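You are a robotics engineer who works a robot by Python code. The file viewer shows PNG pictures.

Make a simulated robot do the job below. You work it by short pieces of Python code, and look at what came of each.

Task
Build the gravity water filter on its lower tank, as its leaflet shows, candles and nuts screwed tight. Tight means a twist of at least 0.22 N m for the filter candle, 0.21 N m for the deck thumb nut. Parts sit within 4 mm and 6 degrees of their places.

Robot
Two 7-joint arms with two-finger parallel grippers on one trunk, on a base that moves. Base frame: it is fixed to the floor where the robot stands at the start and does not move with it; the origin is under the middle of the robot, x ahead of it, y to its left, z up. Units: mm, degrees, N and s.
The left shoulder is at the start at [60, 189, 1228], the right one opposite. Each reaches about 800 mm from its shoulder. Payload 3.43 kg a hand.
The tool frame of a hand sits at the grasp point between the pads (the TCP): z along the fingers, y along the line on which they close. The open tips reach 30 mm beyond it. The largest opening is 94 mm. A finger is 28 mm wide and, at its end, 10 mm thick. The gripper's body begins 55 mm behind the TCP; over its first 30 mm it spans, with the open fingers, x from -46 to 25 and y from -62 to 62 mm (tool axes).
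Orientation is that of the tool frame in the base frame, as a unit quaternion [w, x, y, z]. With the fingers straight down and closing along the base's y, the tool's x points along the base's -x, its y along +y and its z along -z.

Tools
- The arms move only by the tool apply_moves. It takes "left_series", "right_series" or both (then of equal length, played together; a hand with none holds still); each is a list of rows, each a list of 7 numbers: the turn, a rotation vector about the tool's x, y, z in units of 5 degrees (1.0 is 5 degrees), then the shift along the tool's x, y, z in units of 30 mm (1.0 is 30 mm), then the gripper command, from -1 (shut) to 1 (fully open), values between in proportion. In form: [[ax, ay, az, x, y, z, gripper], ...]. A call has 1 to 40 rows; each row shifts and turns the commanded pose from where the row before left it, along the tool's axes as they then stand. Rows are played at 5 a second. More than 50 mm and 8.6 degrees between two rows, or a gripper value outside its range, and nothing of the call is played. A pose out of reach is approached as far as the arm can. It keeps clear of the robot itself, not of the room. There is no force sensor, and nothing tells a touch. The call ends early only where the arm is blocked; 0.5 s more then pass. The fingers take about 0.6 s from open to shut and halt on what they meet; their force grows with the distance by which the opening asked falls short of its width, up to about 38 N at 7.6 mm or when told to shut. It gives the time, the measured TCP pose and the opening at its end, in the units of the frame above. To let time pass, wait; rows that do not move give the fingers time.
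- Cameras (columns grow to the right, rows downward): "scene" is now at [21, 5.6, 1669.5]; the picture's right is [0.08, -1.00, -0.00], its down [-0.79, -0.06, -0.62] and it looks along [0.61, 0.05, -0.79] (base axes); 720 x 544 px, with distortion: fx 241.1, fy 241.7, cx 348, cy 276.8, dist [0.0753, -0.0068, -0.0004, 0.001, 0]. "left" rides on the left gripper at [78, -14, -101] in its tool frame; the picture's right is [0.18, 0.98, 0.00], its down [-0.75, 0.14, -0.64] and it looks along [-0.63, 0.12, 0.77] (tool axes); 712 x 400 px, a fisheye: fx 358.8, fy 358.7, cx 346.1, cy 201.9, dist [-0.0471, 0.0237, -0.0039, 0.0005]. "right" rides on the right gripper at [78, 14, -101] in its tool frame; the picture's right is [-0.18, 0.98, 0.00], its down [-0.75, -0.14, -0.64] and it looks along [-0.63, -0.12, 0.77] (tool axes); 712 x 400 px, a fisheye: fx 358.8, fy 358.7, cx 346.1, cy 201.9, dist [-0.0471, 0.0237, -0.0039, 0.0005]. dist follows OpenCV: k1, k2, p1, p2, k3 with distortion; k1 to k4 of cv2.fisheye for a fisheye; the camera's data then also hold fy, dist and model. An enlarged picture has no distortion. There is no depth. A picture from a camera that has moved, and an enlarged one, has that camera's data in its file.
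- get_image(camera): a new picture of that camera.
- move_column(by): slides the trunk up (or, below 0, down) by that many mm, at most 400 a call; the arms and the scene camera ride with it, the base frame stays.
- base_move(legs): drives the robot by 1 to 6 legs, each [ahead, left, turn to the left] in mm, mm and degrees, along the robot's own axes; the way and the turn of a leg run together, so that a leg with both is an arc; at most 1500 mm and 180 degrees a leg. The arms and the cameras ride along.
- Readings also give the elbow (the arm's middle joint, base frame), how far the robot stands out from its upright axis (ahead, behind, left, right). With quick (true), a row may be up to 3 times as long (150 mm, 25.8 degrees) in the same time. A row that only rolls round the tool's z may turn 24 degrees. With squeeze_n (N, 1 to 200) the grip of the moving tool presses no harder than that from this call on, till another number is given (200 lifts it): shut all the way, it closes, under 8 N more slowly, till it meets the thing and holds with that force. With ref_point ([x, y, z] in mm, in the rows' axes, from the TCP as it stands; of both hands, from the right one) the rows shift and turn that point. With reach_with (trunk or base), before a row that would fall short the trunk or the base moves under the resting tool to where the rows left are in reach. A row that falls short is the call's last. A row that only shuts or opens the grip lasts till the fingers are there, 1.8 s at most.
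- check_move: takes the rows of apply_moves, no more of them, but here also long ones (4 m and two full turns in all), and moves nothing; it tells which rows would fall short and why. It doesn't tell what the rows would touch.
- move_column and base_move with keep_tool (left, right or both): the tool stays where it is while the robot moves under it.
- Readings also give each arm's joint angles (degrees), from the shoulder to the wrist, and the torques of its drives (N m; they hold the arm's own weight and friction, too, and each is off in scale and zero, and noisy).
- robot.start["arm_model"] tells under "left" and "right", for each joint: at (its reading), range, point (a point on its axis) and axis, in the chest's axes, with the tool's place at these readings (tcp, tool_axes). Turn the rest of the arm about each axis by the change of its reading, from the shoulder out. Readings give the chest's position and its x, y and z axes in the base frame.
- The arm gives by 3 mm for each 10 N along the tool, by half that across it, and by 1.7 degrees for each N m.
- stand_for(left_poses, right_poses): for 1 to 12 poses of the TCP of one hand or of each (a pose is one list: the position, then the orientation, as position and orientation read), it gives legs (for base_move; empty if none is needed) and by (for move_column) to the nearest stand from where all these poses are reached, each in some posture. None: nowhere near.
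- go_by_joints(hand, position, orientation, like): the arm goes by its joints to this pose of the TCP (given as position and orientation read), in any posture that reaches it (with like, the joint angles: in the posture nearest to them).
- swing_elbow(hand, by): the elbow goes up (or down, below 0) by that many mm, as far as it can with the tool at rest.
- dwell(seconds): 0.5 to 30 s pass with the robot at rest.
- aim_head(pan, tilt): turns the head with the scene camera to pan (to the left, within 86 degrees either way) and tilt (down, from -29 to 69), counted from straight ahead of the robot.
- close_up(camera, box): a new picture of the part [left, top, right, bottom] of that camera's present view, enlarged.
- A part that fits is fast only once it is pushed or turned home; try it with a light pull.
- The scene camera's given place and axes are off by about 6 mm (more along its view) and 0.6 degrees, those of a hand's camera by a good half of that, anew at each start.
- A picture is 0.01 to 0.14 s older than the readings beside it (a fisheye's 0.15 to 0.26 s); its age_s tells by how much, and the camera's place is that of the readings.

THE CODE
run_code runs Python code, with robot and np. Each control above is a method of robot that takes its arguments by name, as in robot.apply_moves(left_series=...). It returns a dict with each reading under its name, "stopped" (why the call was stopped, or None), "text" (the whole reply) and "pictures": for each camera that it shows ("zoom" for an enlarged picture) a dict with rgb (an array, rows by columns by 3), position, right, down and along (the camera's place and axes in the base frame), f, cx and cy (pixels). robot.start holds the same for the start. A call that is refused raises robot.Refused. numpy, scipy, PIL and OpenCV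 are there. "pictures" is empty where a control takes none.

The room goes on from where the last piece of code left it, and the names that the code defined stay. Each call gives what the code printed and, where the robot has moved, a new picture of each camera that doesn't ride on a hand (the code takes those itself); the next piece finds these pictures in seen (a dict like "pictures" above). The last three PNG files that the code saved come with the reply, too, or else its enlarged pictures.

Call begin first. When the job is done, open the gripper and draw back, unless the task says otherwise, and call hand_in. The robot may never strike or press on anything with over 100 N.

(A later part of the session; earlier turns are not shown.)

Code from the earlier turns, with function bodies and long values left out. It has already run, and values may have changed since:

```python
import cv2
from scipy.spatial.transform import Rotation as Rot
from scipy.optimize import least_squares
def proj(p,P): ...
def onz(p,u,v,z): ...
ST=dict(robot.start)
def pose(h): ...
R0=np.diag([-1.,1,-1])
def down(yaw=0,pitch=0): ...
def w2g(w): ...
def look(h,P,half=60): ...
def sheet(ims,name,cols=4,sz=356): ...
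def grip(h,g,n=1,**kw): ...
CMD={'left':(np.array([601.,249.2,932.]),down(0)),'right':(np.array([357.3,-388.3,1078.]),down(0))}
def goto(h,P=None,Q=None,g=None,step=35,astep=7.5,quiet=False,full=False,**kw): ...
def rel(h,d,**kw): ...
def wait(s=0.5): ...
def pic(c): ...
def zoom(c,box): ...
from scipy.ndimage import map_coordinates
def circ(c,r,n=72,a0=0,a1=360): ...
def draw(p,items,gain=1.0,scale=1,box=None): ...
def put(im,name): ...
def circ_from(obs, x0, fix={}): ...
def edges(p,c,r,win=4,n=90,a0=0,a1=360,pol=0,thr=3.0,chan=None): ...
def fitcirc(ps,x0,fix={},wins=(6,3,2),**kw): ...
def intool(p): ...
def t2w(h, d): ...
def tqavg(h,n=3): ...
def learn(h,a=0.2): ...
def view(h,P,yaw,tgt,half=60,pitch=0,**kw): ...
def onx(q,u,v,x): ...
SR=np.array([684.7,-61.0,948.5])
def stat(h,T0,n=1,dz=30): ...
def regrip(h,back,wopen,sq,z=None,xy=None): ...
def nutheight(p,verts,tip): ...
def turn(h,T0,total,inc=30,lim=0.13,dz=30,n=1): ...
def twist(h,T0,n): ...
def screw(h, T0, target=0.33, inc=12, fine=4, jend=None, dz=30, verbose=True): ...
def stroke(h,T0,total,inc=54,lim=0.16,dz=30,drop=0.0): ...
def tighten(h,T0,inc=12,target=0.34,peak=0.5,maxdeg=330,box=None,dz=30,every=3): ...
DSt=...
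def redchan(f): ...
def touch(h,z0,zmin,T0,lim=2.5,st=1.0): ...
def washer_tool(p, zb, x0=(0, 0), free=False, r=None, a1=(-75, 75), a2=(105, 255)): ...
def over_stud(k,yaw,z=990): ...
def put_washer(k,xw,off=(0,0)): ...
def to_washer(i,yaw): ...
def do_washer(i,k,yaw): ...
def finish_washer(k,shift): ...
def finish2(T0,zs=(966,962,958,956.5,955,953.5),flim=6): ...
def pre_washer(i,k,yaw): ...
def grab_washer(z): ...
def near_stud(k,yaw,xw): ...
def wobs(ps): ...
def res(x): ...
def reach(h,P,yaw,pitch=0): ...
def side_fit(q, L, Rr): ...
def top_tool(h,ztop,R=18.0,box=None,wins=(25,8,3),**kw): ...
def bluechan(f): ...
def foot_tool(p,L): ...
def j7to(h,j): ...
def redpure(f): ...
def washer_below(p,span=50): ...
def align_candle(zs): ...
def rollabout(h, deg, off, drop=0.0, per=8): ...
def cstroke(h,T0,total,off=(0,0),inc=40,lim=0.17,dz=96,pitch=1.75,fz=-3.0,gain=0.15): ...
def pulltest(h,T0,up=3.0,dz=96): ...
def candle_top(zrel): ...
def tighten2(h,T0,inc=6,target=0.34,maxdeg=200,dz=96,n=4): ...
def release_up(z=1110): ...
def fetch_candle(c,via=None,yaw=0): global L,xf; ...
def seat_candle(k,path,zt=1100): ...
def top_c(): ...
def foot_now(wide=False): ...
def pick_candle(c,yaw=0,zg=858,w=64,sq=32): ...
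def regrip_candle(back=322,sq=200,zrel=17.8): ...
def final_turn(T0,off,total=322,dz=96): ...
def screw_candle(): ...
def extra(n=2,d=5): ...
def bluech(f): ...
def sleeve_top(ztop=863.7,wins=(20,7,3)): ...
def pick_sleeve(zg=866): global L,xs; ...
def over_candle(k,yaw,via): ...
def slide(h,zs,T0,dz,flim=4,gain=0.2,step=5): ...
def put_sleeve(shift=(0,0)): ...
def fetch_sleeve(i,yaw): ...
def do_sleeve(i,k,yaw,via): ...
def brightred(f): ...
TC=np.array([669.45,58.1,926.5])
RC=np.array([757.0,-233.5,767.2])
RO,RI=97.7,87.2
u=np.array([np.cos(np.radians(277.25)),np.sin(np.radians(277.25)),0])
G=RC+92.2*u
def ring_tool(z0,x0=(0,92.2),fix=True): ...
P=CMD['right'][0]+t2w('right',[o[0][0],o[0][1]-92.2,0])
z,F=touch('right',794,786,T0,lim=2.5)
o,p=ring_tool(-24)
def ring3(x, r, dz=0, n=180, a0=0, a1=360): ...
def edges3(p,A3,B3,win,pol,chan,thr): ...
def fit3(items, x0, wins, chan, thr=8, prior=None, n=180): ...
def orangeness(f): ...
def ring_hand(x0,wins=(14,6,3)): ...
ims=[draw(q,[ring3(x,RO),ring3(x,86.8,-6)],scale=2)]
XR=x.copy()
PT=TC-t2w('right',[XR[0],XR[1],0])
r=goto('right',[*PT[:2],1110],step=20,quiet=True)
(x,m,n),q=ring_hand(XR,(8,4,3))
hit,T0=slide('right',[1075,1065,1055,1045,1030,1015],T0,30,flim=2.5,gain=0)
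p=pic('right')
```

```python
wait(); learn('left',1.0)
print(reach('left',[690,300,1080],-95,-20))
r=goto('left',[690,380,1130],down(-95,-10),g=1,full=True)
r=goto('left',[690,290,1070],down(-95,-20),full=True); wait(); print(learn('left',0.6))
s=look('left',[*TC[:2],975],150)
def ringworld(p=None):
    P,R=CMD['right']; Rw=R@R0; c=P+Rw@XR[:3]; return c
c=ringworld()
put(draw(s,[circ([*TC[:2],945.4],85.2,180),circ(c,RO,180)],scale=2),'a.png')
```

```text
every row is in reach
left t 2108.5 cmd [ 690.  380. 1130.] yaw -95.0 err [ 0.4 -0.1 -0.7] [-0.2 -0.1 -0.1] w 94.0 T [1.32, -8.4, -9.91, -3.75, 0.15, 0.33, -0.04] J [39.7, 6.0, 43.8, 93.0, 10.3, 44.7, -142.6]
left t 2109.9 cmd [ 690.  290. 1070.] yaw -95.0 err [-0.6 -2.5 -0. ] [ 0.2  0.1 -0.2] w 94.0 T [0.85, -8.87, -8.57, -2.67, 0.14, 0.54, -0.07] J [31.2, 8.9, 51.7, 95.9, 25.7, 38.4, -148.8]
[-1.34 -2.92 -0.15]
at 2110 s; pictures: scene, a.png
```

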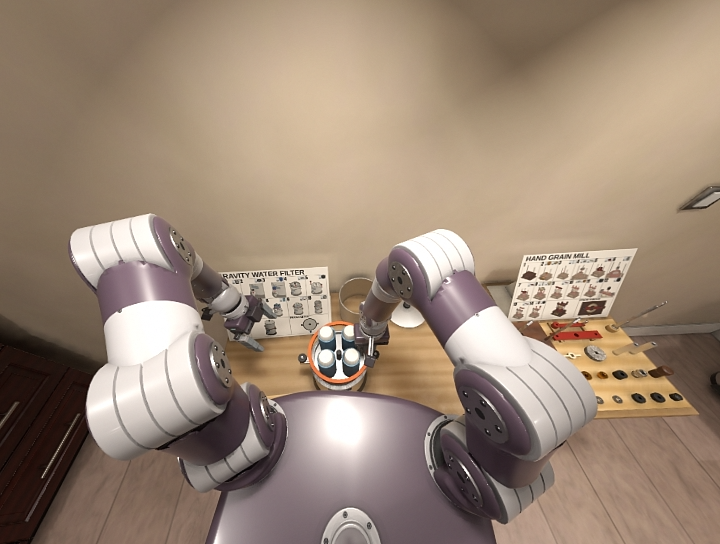

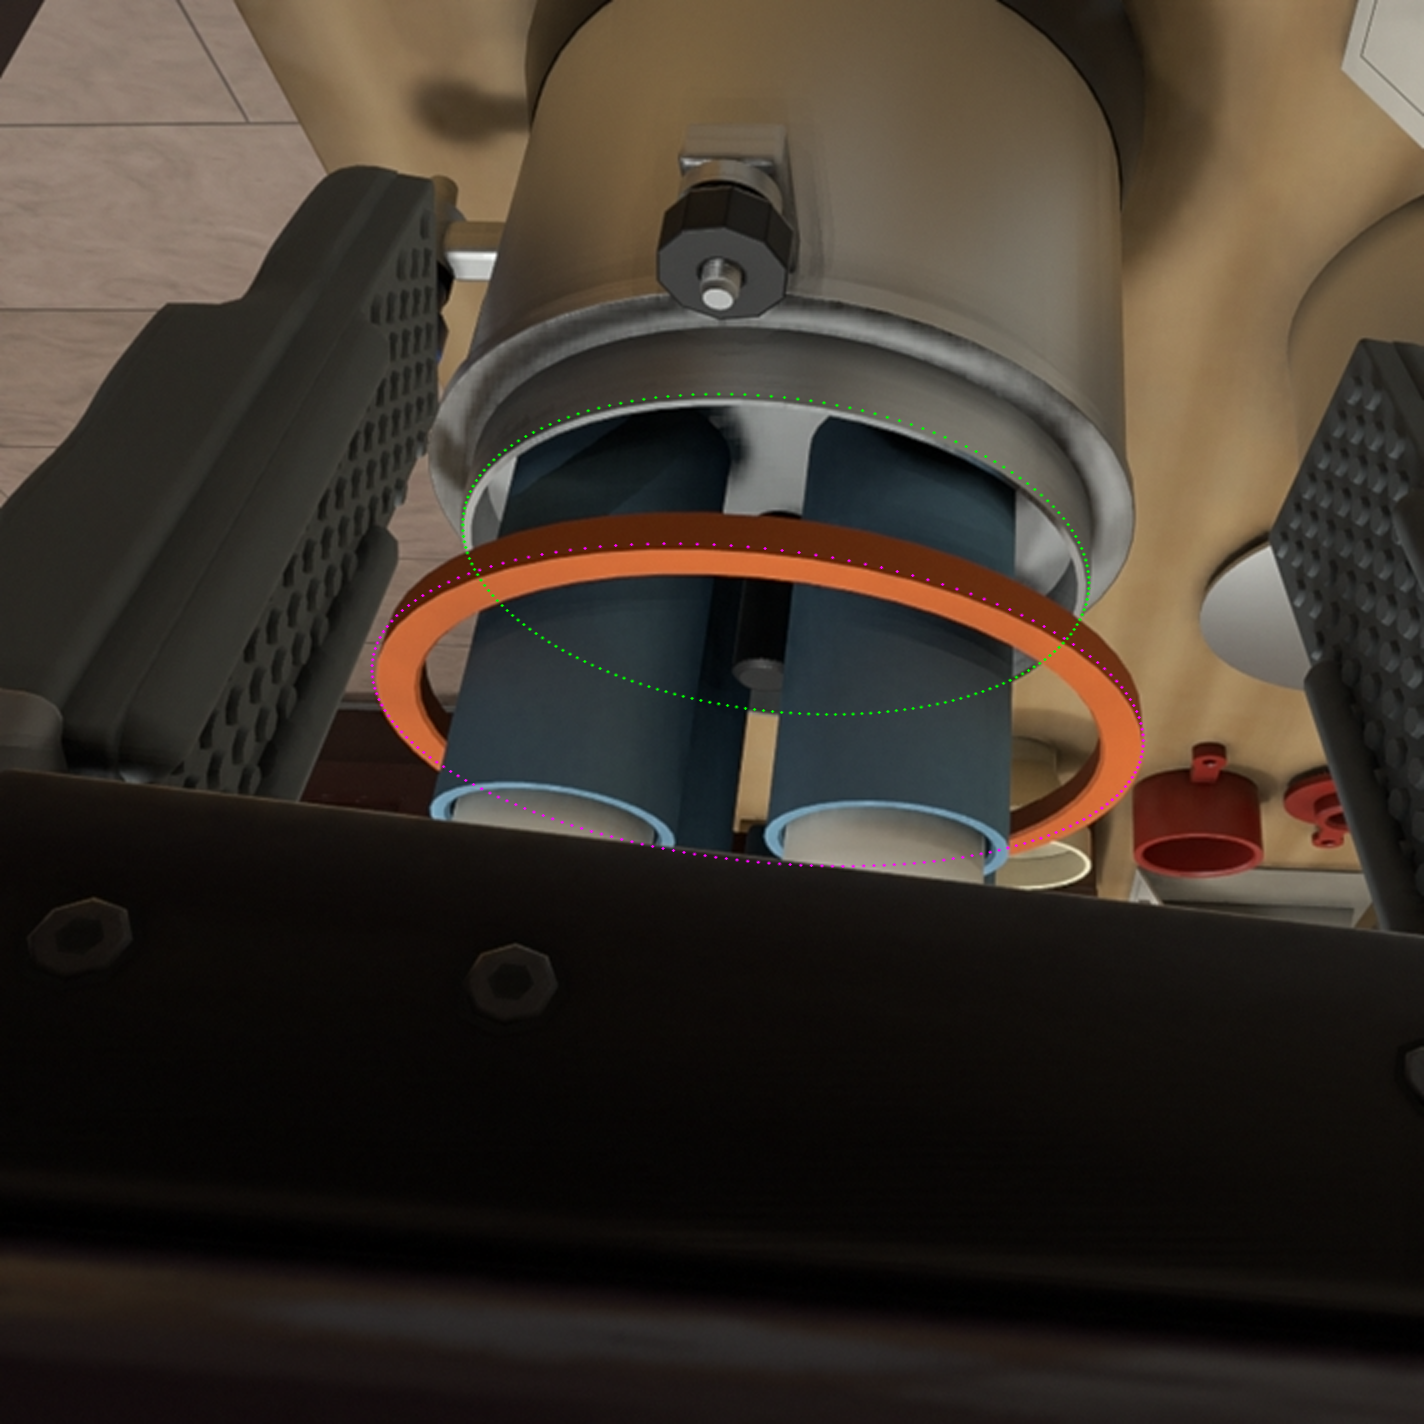

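```python
print(reach('left',[690,280,1075],-95,-42))
r=goto('left',[690,285,1075],down(-95,-42),full=True); wait(); print(learn('left',0.6))
s=look('left',[*TC[:2],1030],130)
P,R=CMD['right']
def box(P,R,x,y,z):
    c=[P+R@np.array([a,b,z]) for a,b in [(x[0],y[0]),(x[1],y[0]),(x[1],y[1]),(x[0],y[1])]]
    return np.concatenate([np.linspace(c[i],c[(i+1)%4],20) for i in range(4)])
put(draw(s,[box(P,R,(-46,25),(-62,62),-55),circ([*DSt[2][:2],1047.7],18),circ([*DSt[3][:2],1047.7],18)],scale=2,gain=1.5),'a.png')
```

```text
every row is in reach
left t 2112.4 cmd [ 690.  285. 1075.] yaw -95.0 err [ 0.5 -1.4 -0.3] [-0.1  0.  -0.1] w 94.0 T [1.07, -10.53, -8.31, -2.11, 0.08, 0.89, 0.08] J [39.5, 33.4, 34.1, 94.7, 35.3, 55.6, -164.8]
[-0.33 -0.23  0.08]
at 2113 s; pictures: scene, a.png
```

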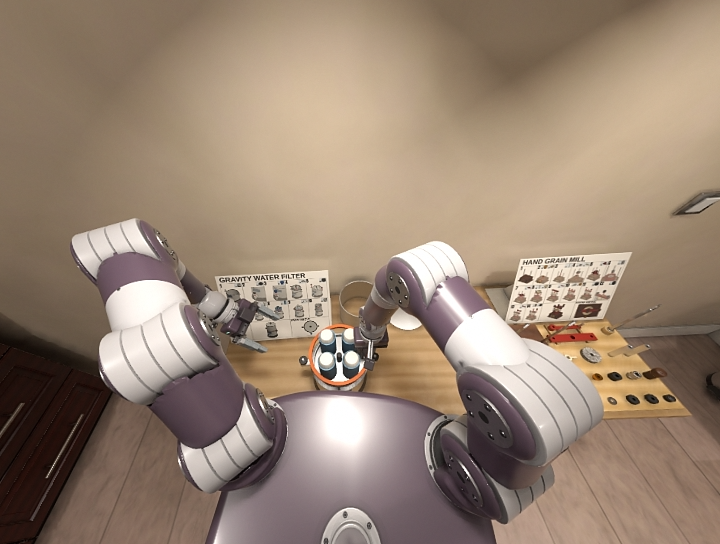

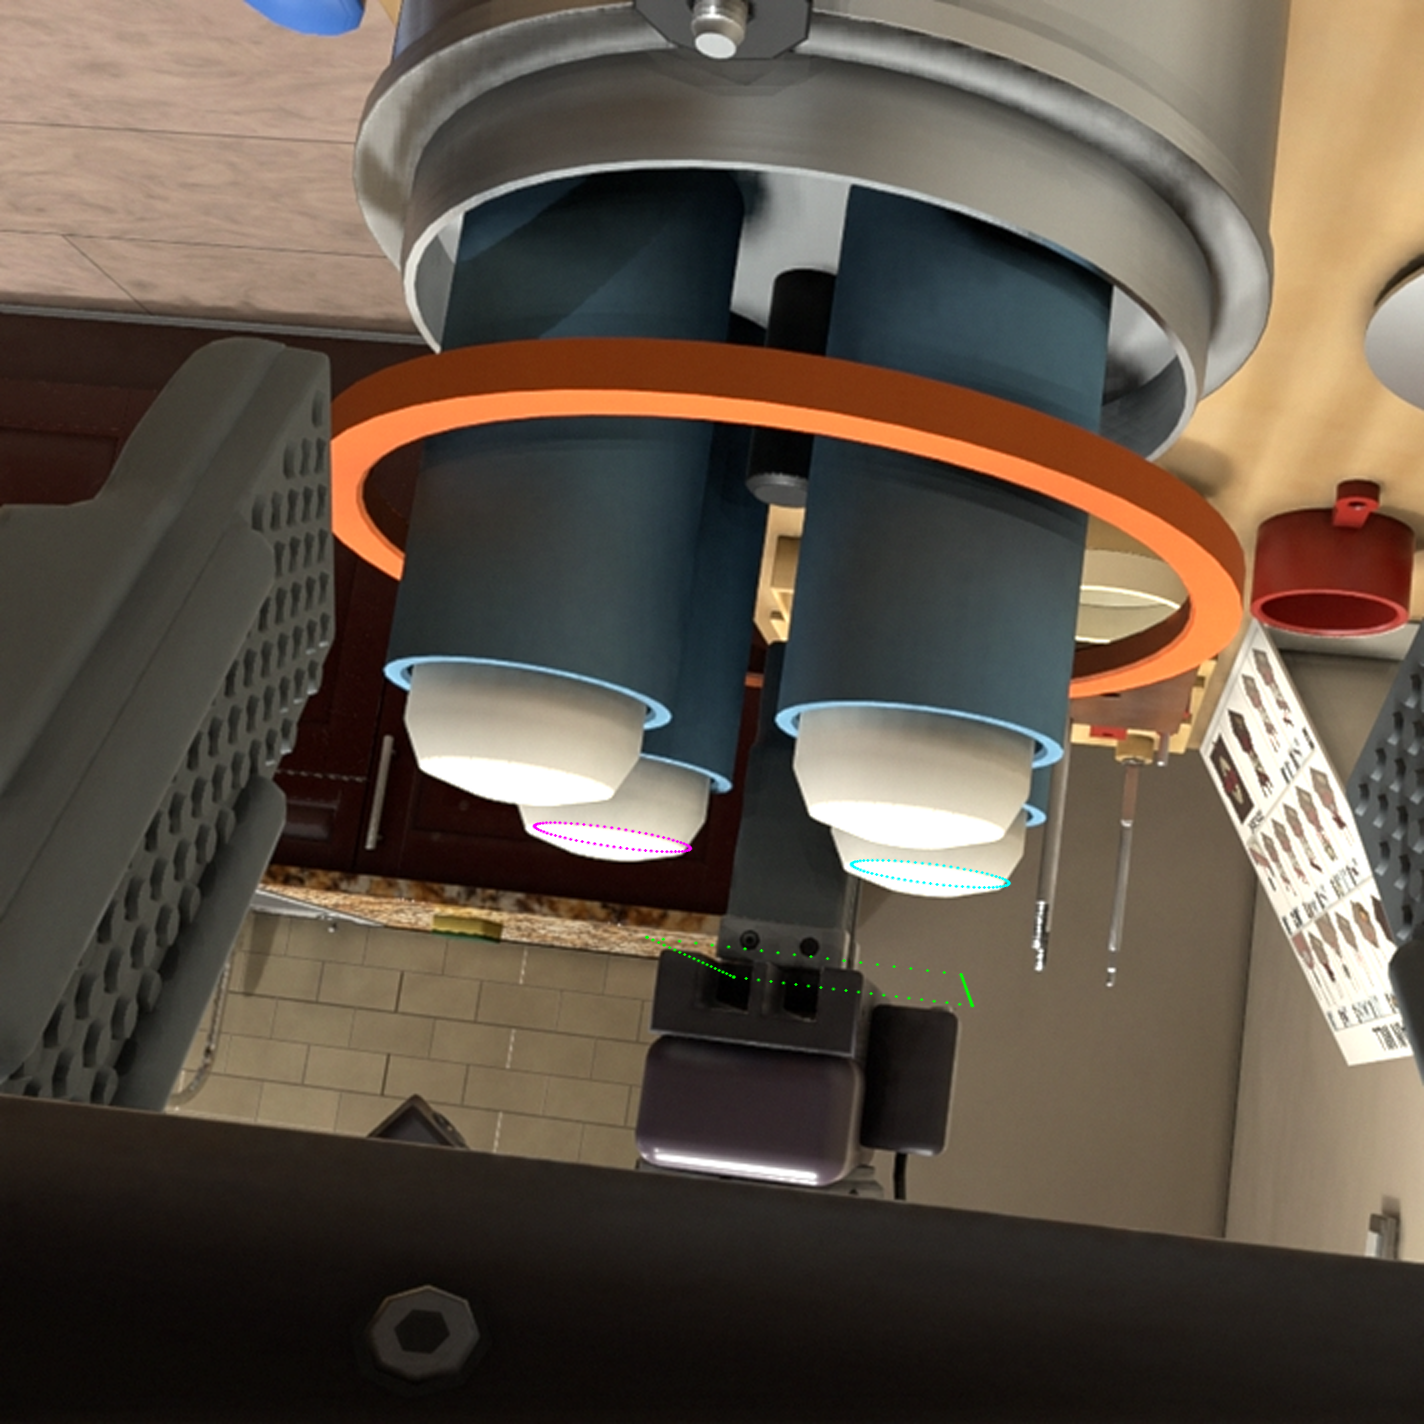

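```python
goto('left',[690,290,1070],down(-95,-20),quiet=True); wait(); print(learn('left',0.5))
T0=tqavg('right',2)
hit,T0=slide('right',[1007,1002,998.5],T0,30,flim=2.5,gain=0)
def grey(f): return f.mean(2)
def ring_vs_collar():
    s=look('left',[*TC[:2],955],110)
    c=ringworld()
    xr,m,n=fit3([(s,RO,0,-1,-10,30),(s,RO,0,-1,150,200),(s,RI,0,1,30,150),(s,RO,-7,-1,30,150)],[*c,0,0],(8,4,2),orangeness,prior=np.array([.01,.01,.01,.5,.5]))
    xc,m2,n2=fit3([(s,97.3,0,0+1,-15,25),(s,97.3,0,0+1,160,200)],[*TC[:2],926.8,0,0],(5,3),lambda f:(f[...,0]-f[...,2]),thr=3,prior=np.array([.01,5,5,50,50]))
    return s,xr,xc,(m,n,m2,n2)
s,xr,xc,qq=ring_vs_collar(); print(xr,xc,qq,ringworld())
r1=zoom('right',[240,0,440,200])
sheet([draw(s,[ring3(xr,RO),ring3(xc,97.3),circ([*xc[:2],945.4],85.2,180)]),draw(r1,[circ([*TC[:2],945.4],85.2,360),circ([*TC[:2],926.8],97.3,360),circ(SR,2.8)])],'a.png',2,712)
```

```text
[ 0.1  -1.17  0.37]
[(1007.0, [-0.3, 0.5, -0.2], 1006.7), (1002.0, [-0.0, -0.1, 0.3], 1001.6), (998.5, [0.1, -0.1, 0.0], 998.0)]
[669.69  55.09 975.91  -2.13   0.03] [669.13  60.2  928.01  -0.     0.  ] (0.27, 471, 0.21, 204) [670.15  57.72 975.63]
at 2119 s; pictures: scene, a.png
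```

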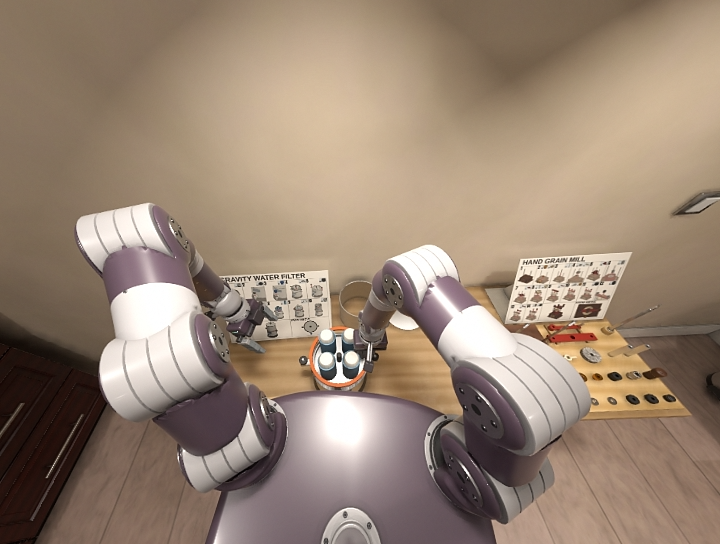

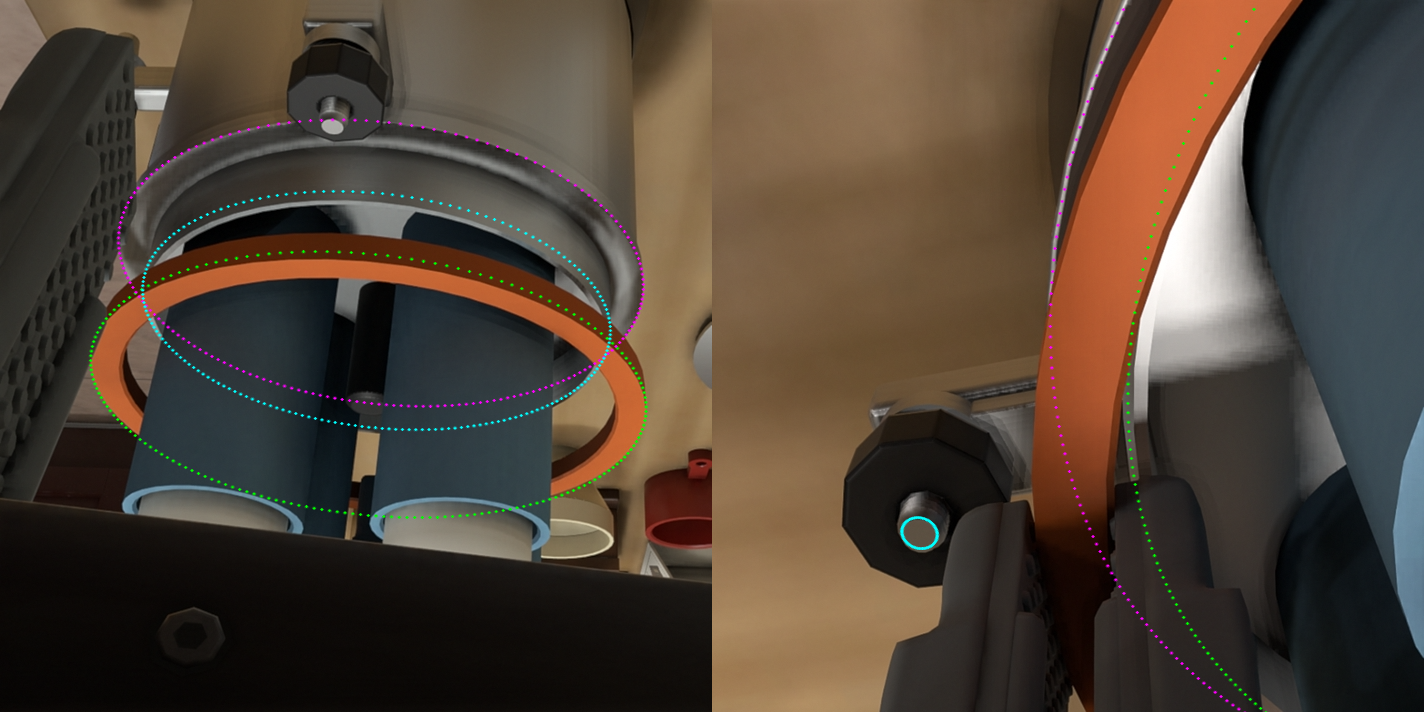

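```python
def collar_tool():
    r1=zoom('right',[260,40,400,180]); q=intool(r1); z=945.4-r1['eP'][2]
    e=edges(q,[0,91.6,z],85.2,8,40,258,272,pol=-1,chan=grey)
    X=np.array([onz(q,u,v,z) for u,v in e]); d=np.hypot(X[:,0]-0,X[:,1]-91.6)-85.2
    return -float(np.median(d)),float(np.std(d)),len(d),q,z
dy,sd,n,q,z=collar_tool(); print('collar minus ring, y',dy,sd,n)
rel('right',t2w('right',[-0.5,dy+0.5,0]),quiet=True); wait()
dy,sd,n,q,z=collar_tool(); print('collar minus ring, y',dy,sd,n)
s,xr,xc,qq=ring_vs_collar(); print(xr,xc)
put(draw(q,[circ([0,91.6,z],85.2,360)]),'b.png')
```

```text
collar minus ring, y 0.07353911722950102 0.2236450878055906 33
collar minus ring, y -0.1784184690076529 0.27400572178670596 33
[669.25  55.43 976.15  -2.12   0.04] [669.02  59.98 927.94  -0.     0.  ]
at 2121 s; pictures: scene, b.png
```

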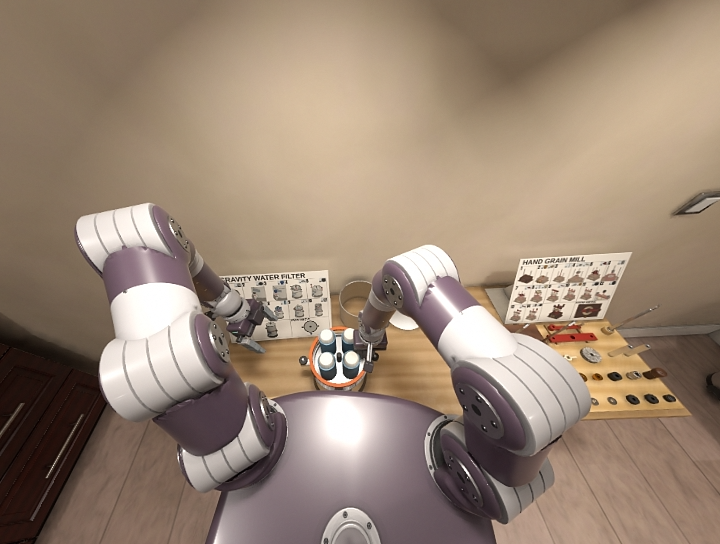

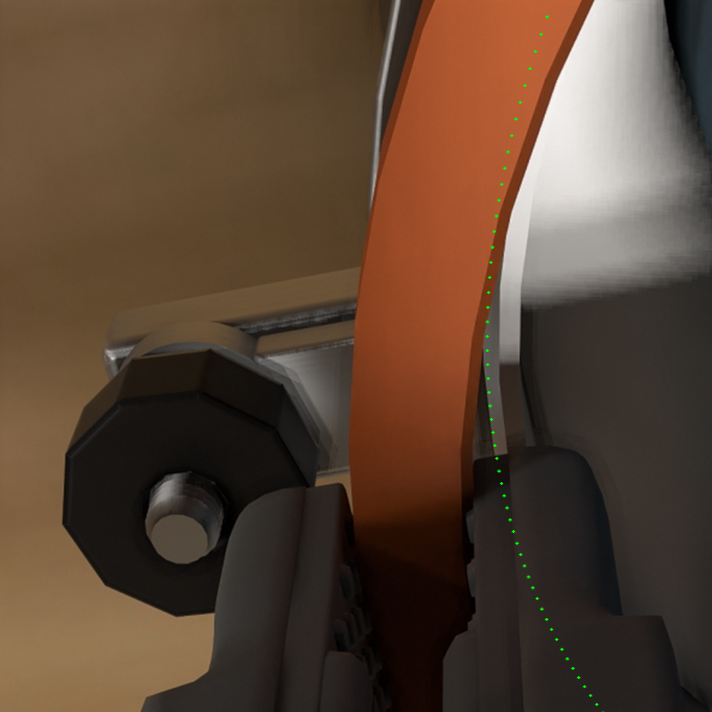

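```python
print(pose('right'), pose('left'))
```

```text
(array([681. , -33.4, 998.1]), array([[-0.99, -0.13,  0.  ],
       [-0.13,  0.99, -0.  ],
       [ 0.  , -0.  , -1.  ]])) (array([ 690.5,  288.7, 1070.6]), array([[ 0.08,  1.  , -0.02],
       [ 0.94, -0.09, -0.34],
       [-0.34,  0.01, -0.94]]))
at 2121 s; pictures: none, as the robot has not moved
```

```python
s,xr,xc,q=ring_vs_collar(); print(xr.round(2),xc.round(2),q)
put(s['rgb'],'a.png') if False else None
p=pic('right')
```

```text
[669.25  55.45 976.17  -2.12   0.03] [669.01  60.07 927.97  -0.     0.  ] (0.27, 453, 0.22, 199)
at 2121 s; pictures: 3593_zoom.png
```

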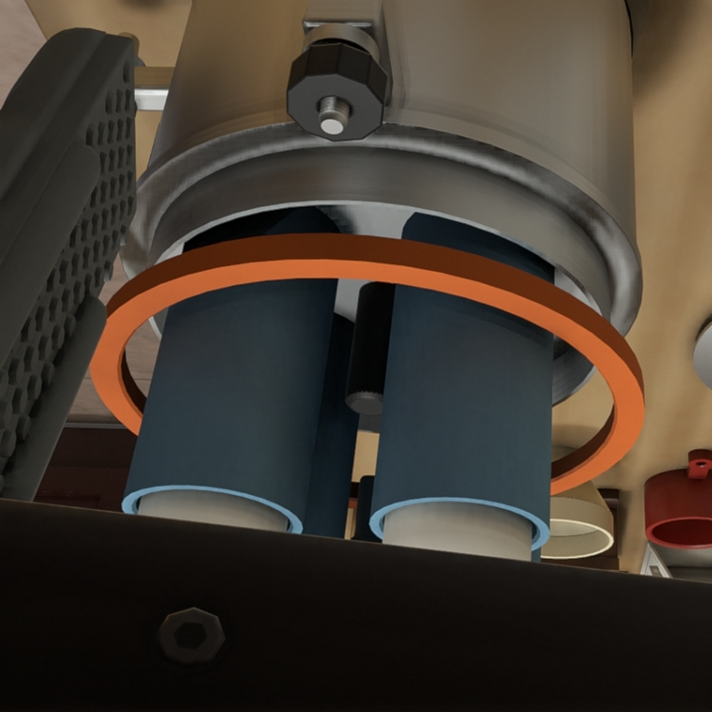

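```python
print(collar_tool()[:3])
r=grip('right',w2g(24)); wait(1); print(r['right_gripper_width'] if 'right_gripper_width' in r else ST['right_gripper_width'])
s=look('left',[*TC[:2],945],110); p=pic('right')
sheet([s,p],'a.png',2,712)
```

```text
(-0.17878313099260623, 0.217967145480084, 32)
24.3
at 2122 s; pictures: scene, a.png
```

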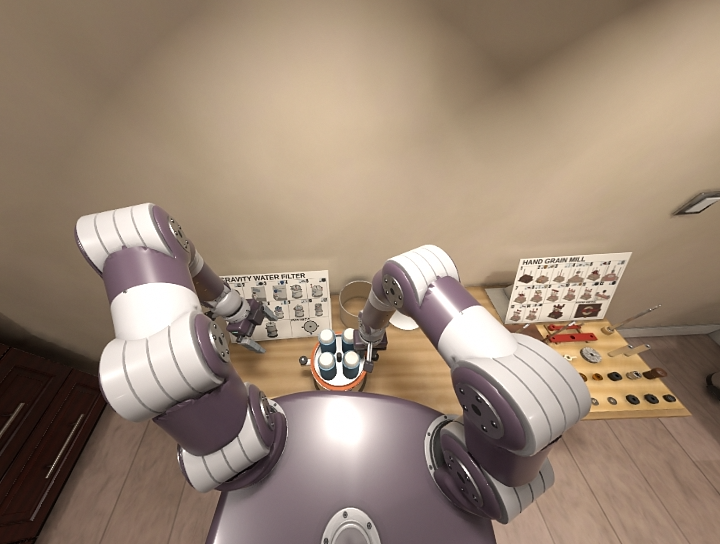

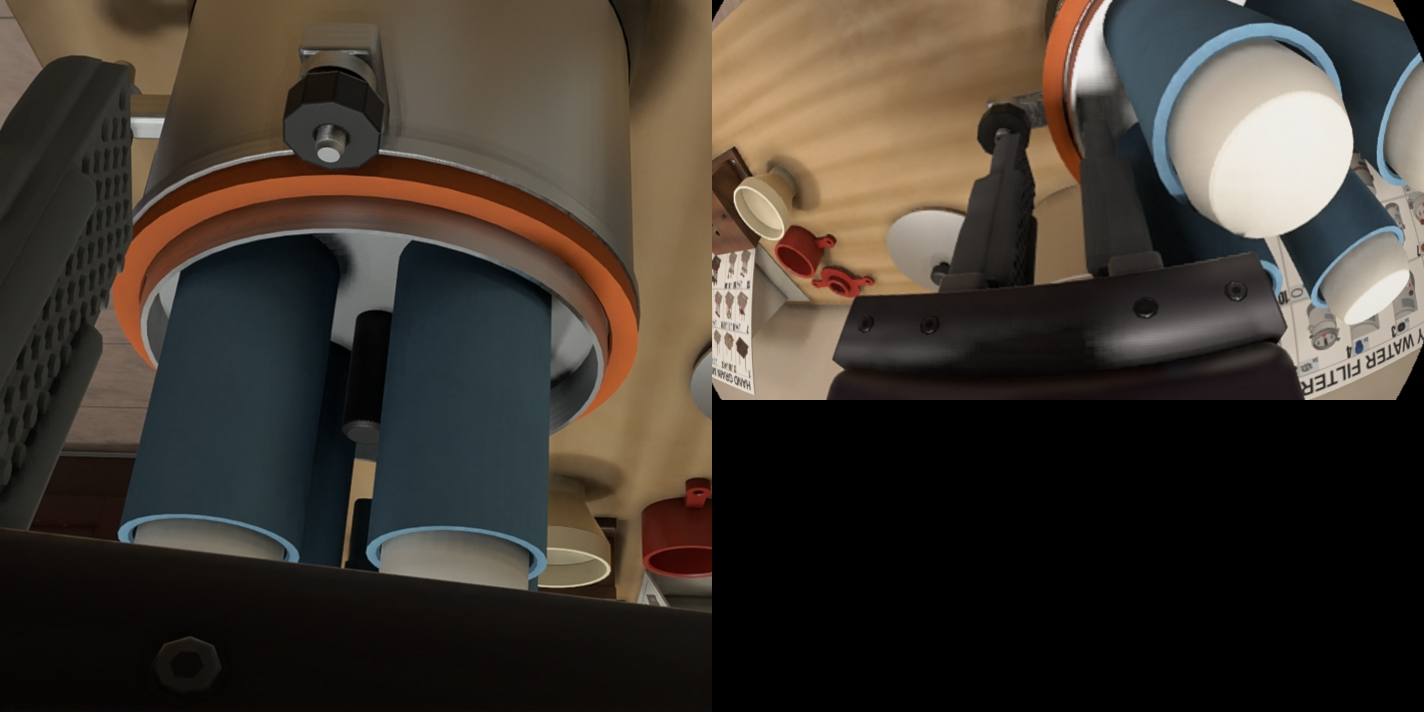

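```python
rel('right',[0,0,122],step=20)
sL=look('left',[*TC[:2],935],110)
print(reach('right',[690,-150,1110],97))
print(reach('right',[690,-130,1120],7.25))
print(ST['right_joint angles'])
```

```text
right t 2123.9 cmd [ 681.5  -32.6 1120.5] yaw 7.3 err [ 0.1  0.4 -0.4] [ 0.2 -0.2  0.1] w 24.3 T [-0.59, -10.51, -12.2, -5.07, -0.14, 0.07, 0.04]
every row is in reach
every row is in reach
[-30.8, 0.9, 47.2, 103.7, -0.1, 28.0, 23.6]
at 2124 s; pictures: scene, 3602_zoom.png
```

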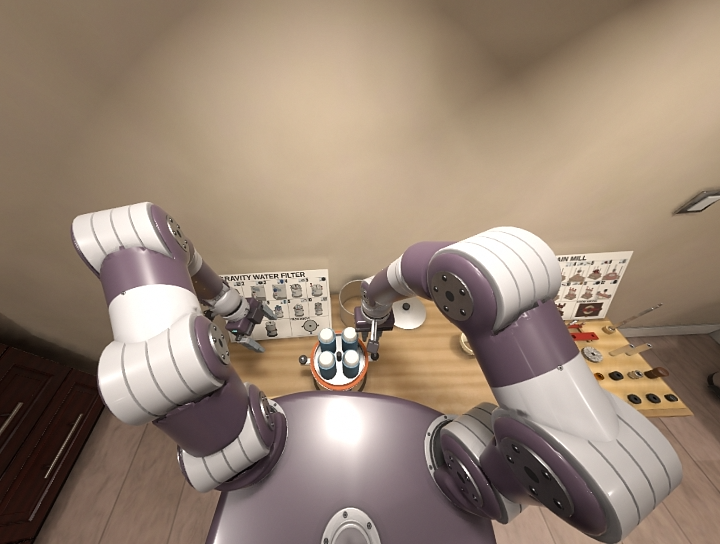

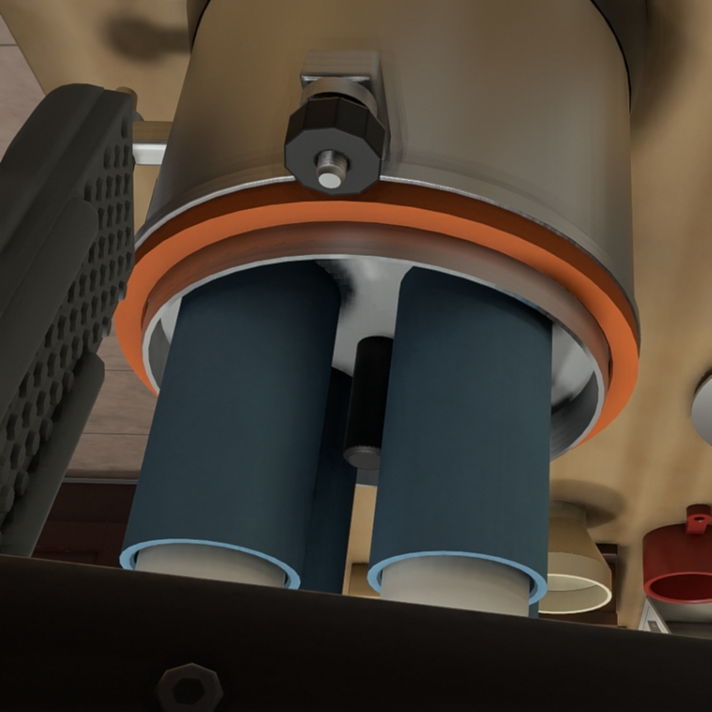

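```python
grip('right',1)
goto('right',[690,-150,1120],quiet=True)
sR=view('right',[690,-170,1090],85,[*TC[:2],935],110,pitch=-15)
xr,m,n=fit3([(sL,RO,0,-1,0,190),(sR,RO,0,-1,185,370)],[*TC[:2],933.5,0,0],(6,3,2),orangeness)
print(xr.round(2),m,n)
sheet([draw(sL,[ring3(xr,RO,0,90,0,360)]),draw(sR,[ring3(xr,RO,0,90,0,360)])],'a.png',2,712)
```

```text
right [ 690 -170 1090] 85 e [-0.2 -1.5 -0.4] J [7.8, -6.3, 62.5, 102.3, 35.6, 26.6, -125.7]
[669.    57.52 933.45   0.11   0.17] 0.58 93
at 2129 s; pictures: scene, a.png
```

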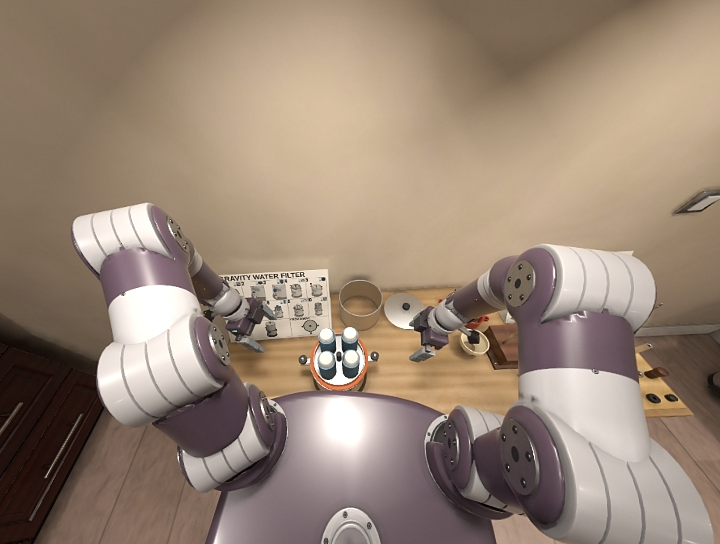

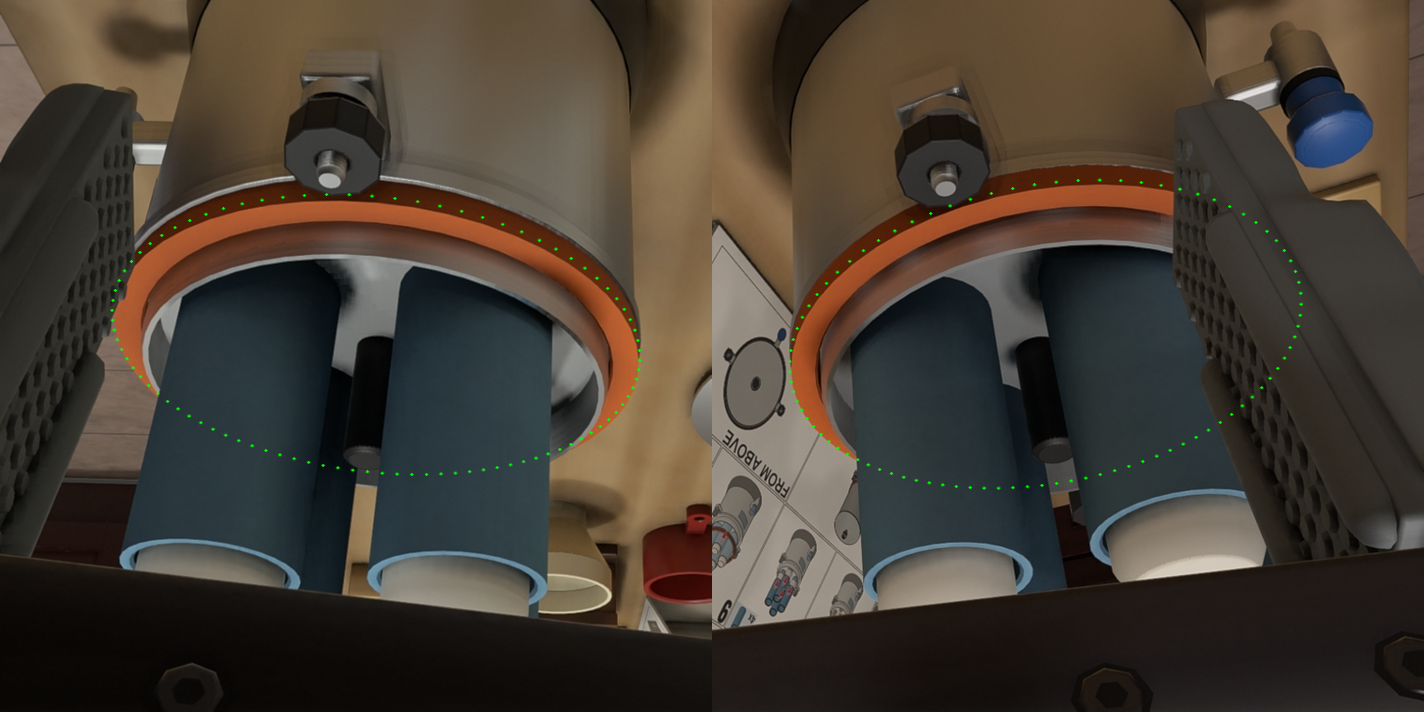

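```python
for pol in (-1,):
    x2,m,n=fit3([(sL,RO,0,pol,20,165),(sR,RO,0,pol,230,350),(sL,RO,0,pol,-5,20)],[*TC[:2],936,0,0],(6,3,2),brightred)
    print(x2.round(2),m,n)
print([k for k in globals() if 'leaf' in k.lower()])
z1=zoom('scene',[255,265,345,345])
z2=zoom('scene',[330,265,440,345])
sheet([z1,z2],'a.png',2,800)
```

```text
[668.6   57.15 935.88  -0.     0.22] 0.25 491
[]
at 2129 s; pictures: a.png
```

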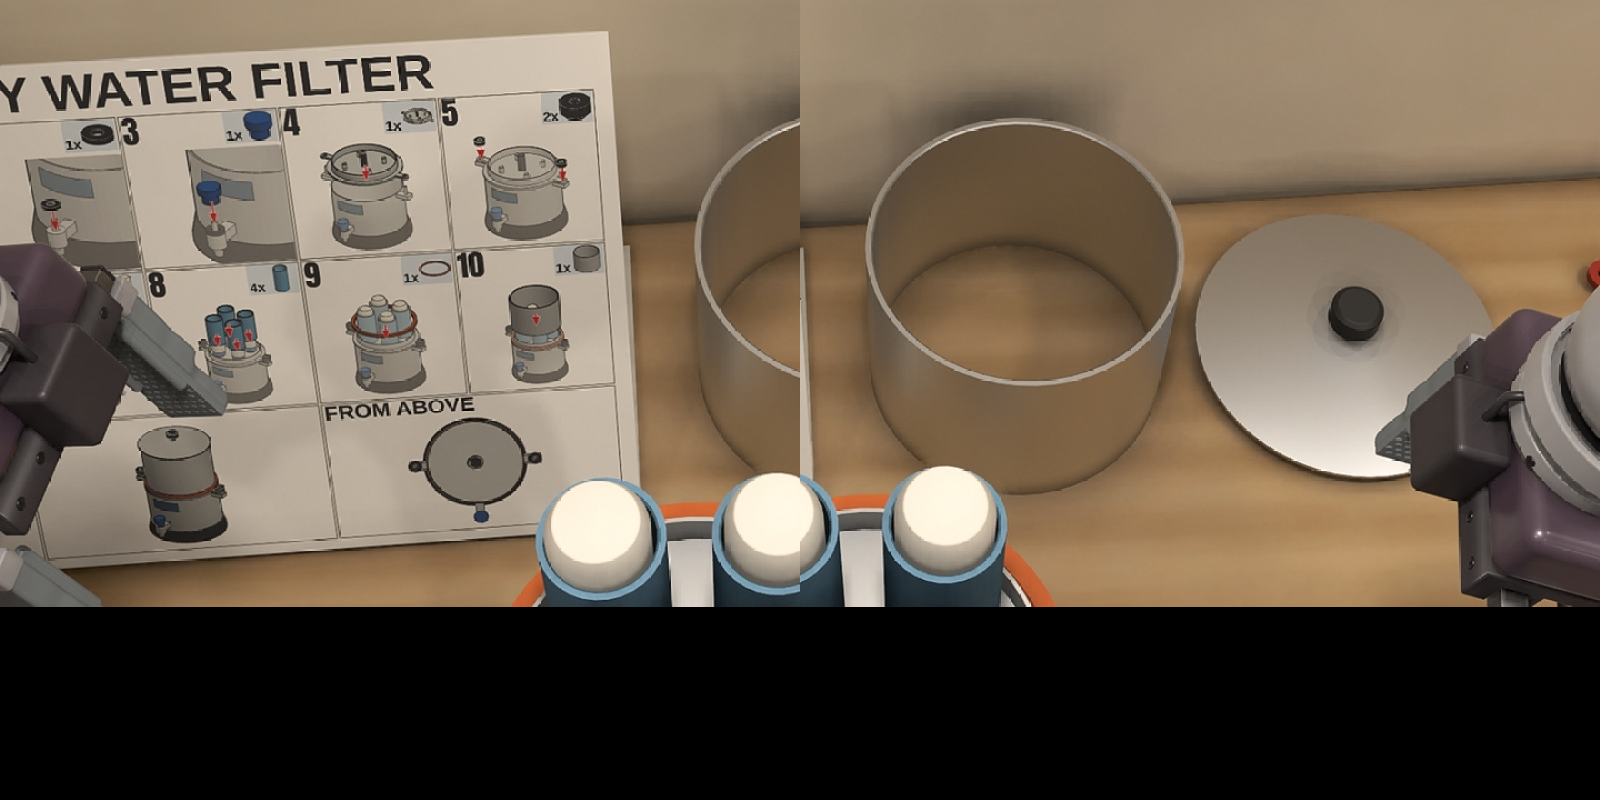

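```python
UT=np.array([922,-4,890.])
goto('right',[740,-170,1120],down(45),quiet=True)
U1=view('right',[830,-130,1060],45,[922,-4,860],130)
U1f=pic('right')
U2=view('right',[830,-30,1100],10,[922,-4,860],130)
U2f=pic('right')
print(reach('right',[920,-180,1040],90), reach('right',[900,-170,1040],80))
sheet([U1,U2],'a.png',2,712)
```

```text
right [ 830 -130 1060] 45 e [ 1.9  1.1 -1.5] J [-8.1, 29.5, 35.0, 82.7, 0.5, 32.5, -37.5]
right [ 830  -30 1100] 10 e [-0.2  1.  -0.1] J [-21.2, 29.2, 30.4, 79.5, 0.2, 40.5, 11.1]
every row is in reach every row is in reach
at 2135 s; pictures: scene, a.png
```

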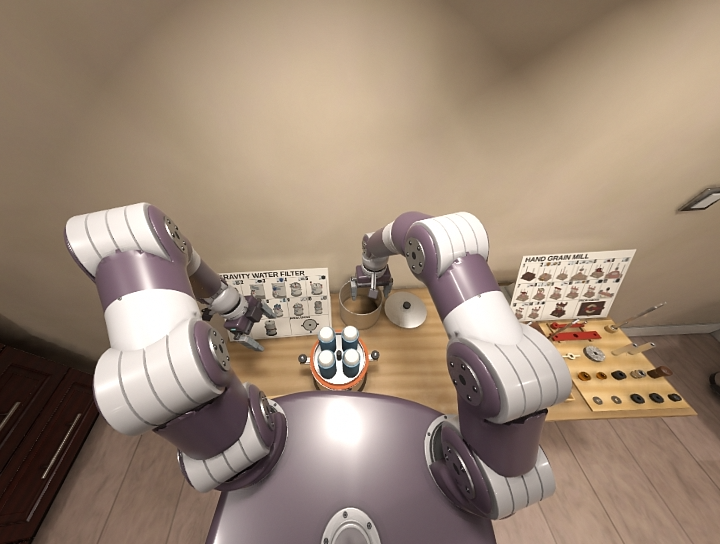

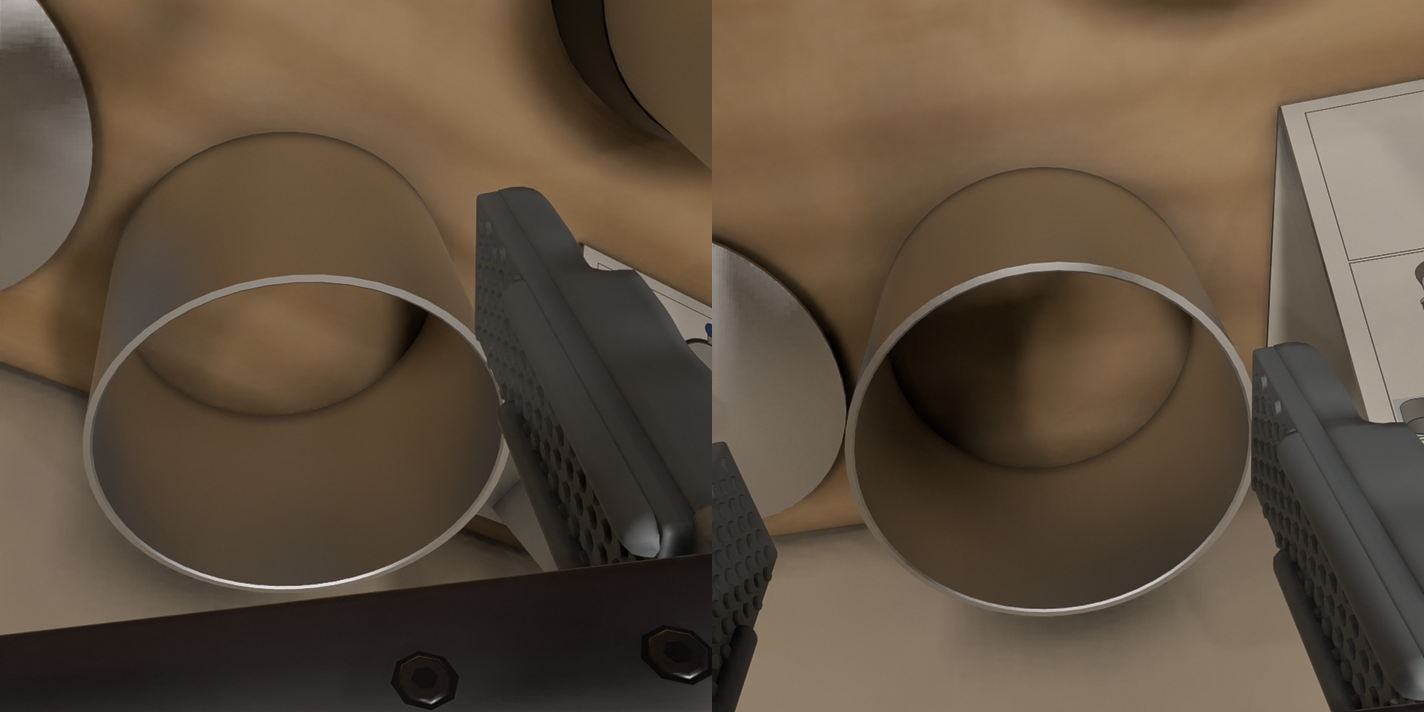

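```python
U3=view('right',[900,-170,1040],85,[922,-4,860],130)
pts1=[(84,445),(120,345),(200,295),(320,275),(440,305),(490,360),(470,520),(400,572),(290,592),(170,565),(105,505)]
pts2=[(845,440),(880,340),(960,282),(1055,262),(1160,282),(1230,345),(1220,540),(1140,600),(1050,616),(930,580),(865,510)]
pts2=[(u-712,v) for u,v in pts2]
x,f=circ_from([(U1,np.array(pts1,float)),(U2,np.array(pts2,float))],np.array([922,-4,890,90.]),{})
print(x,np.abs(f).max())
sheet([draw(p,[circ(x[:3],x[3])]) for p in (U1,U2,U3)],'a.png',3,600)
```

```text
right [ 900 -170 1040] 85 e [ 0.  -0.9  0.9] J [-2.0, 44.4, 27.6, 67.0, 0.4, 40.7, -83.1]
[947.09  -4.27 890.54  92.52] 3.19311539205637
at 2138 s; pictures: scene, a.png
```

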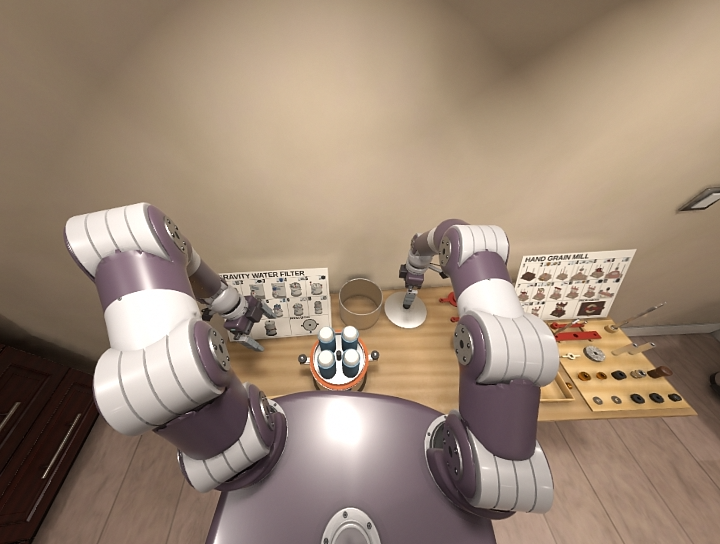

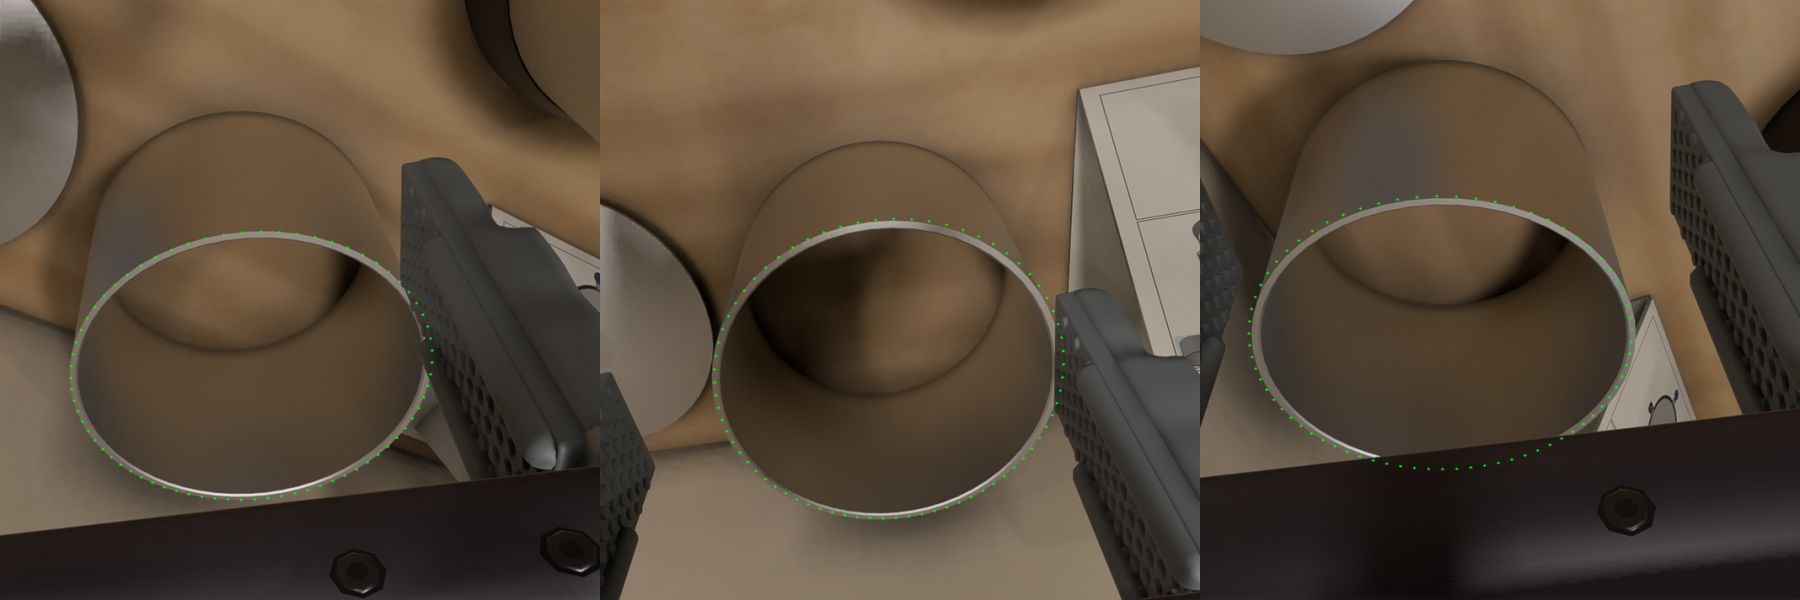

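```python
xo,m,n=fitcirc([U1,U2,U3],[946,-4,891,91.5],wins=(6,4,2),pol=-1,chan=bluechan); print('outer',xo.round(2),m,n)
xi,m,n=fitcirc([U1,U2,U3],[*xo[:3],xo[3]-3.3],wins=(4,3,2),pol=1,chan=bluechan); print('inner',xi.round(2),m,n)
sheet([draw(p,[circ(xo[:3],xo[3]),circ(xi[:3],xi[3]),circ([*xo[:2],760.7],xo[3])],gain=1.3) for p in (U1,U2,U3)],'a.png',3,600)
```

```text
outer [944.65  -6.31 892.45  90.83] 0.34 140
inner [945.16  -6.15 892.37  87.38] 0.36 216
at 2138 s; pictures: a.png
```

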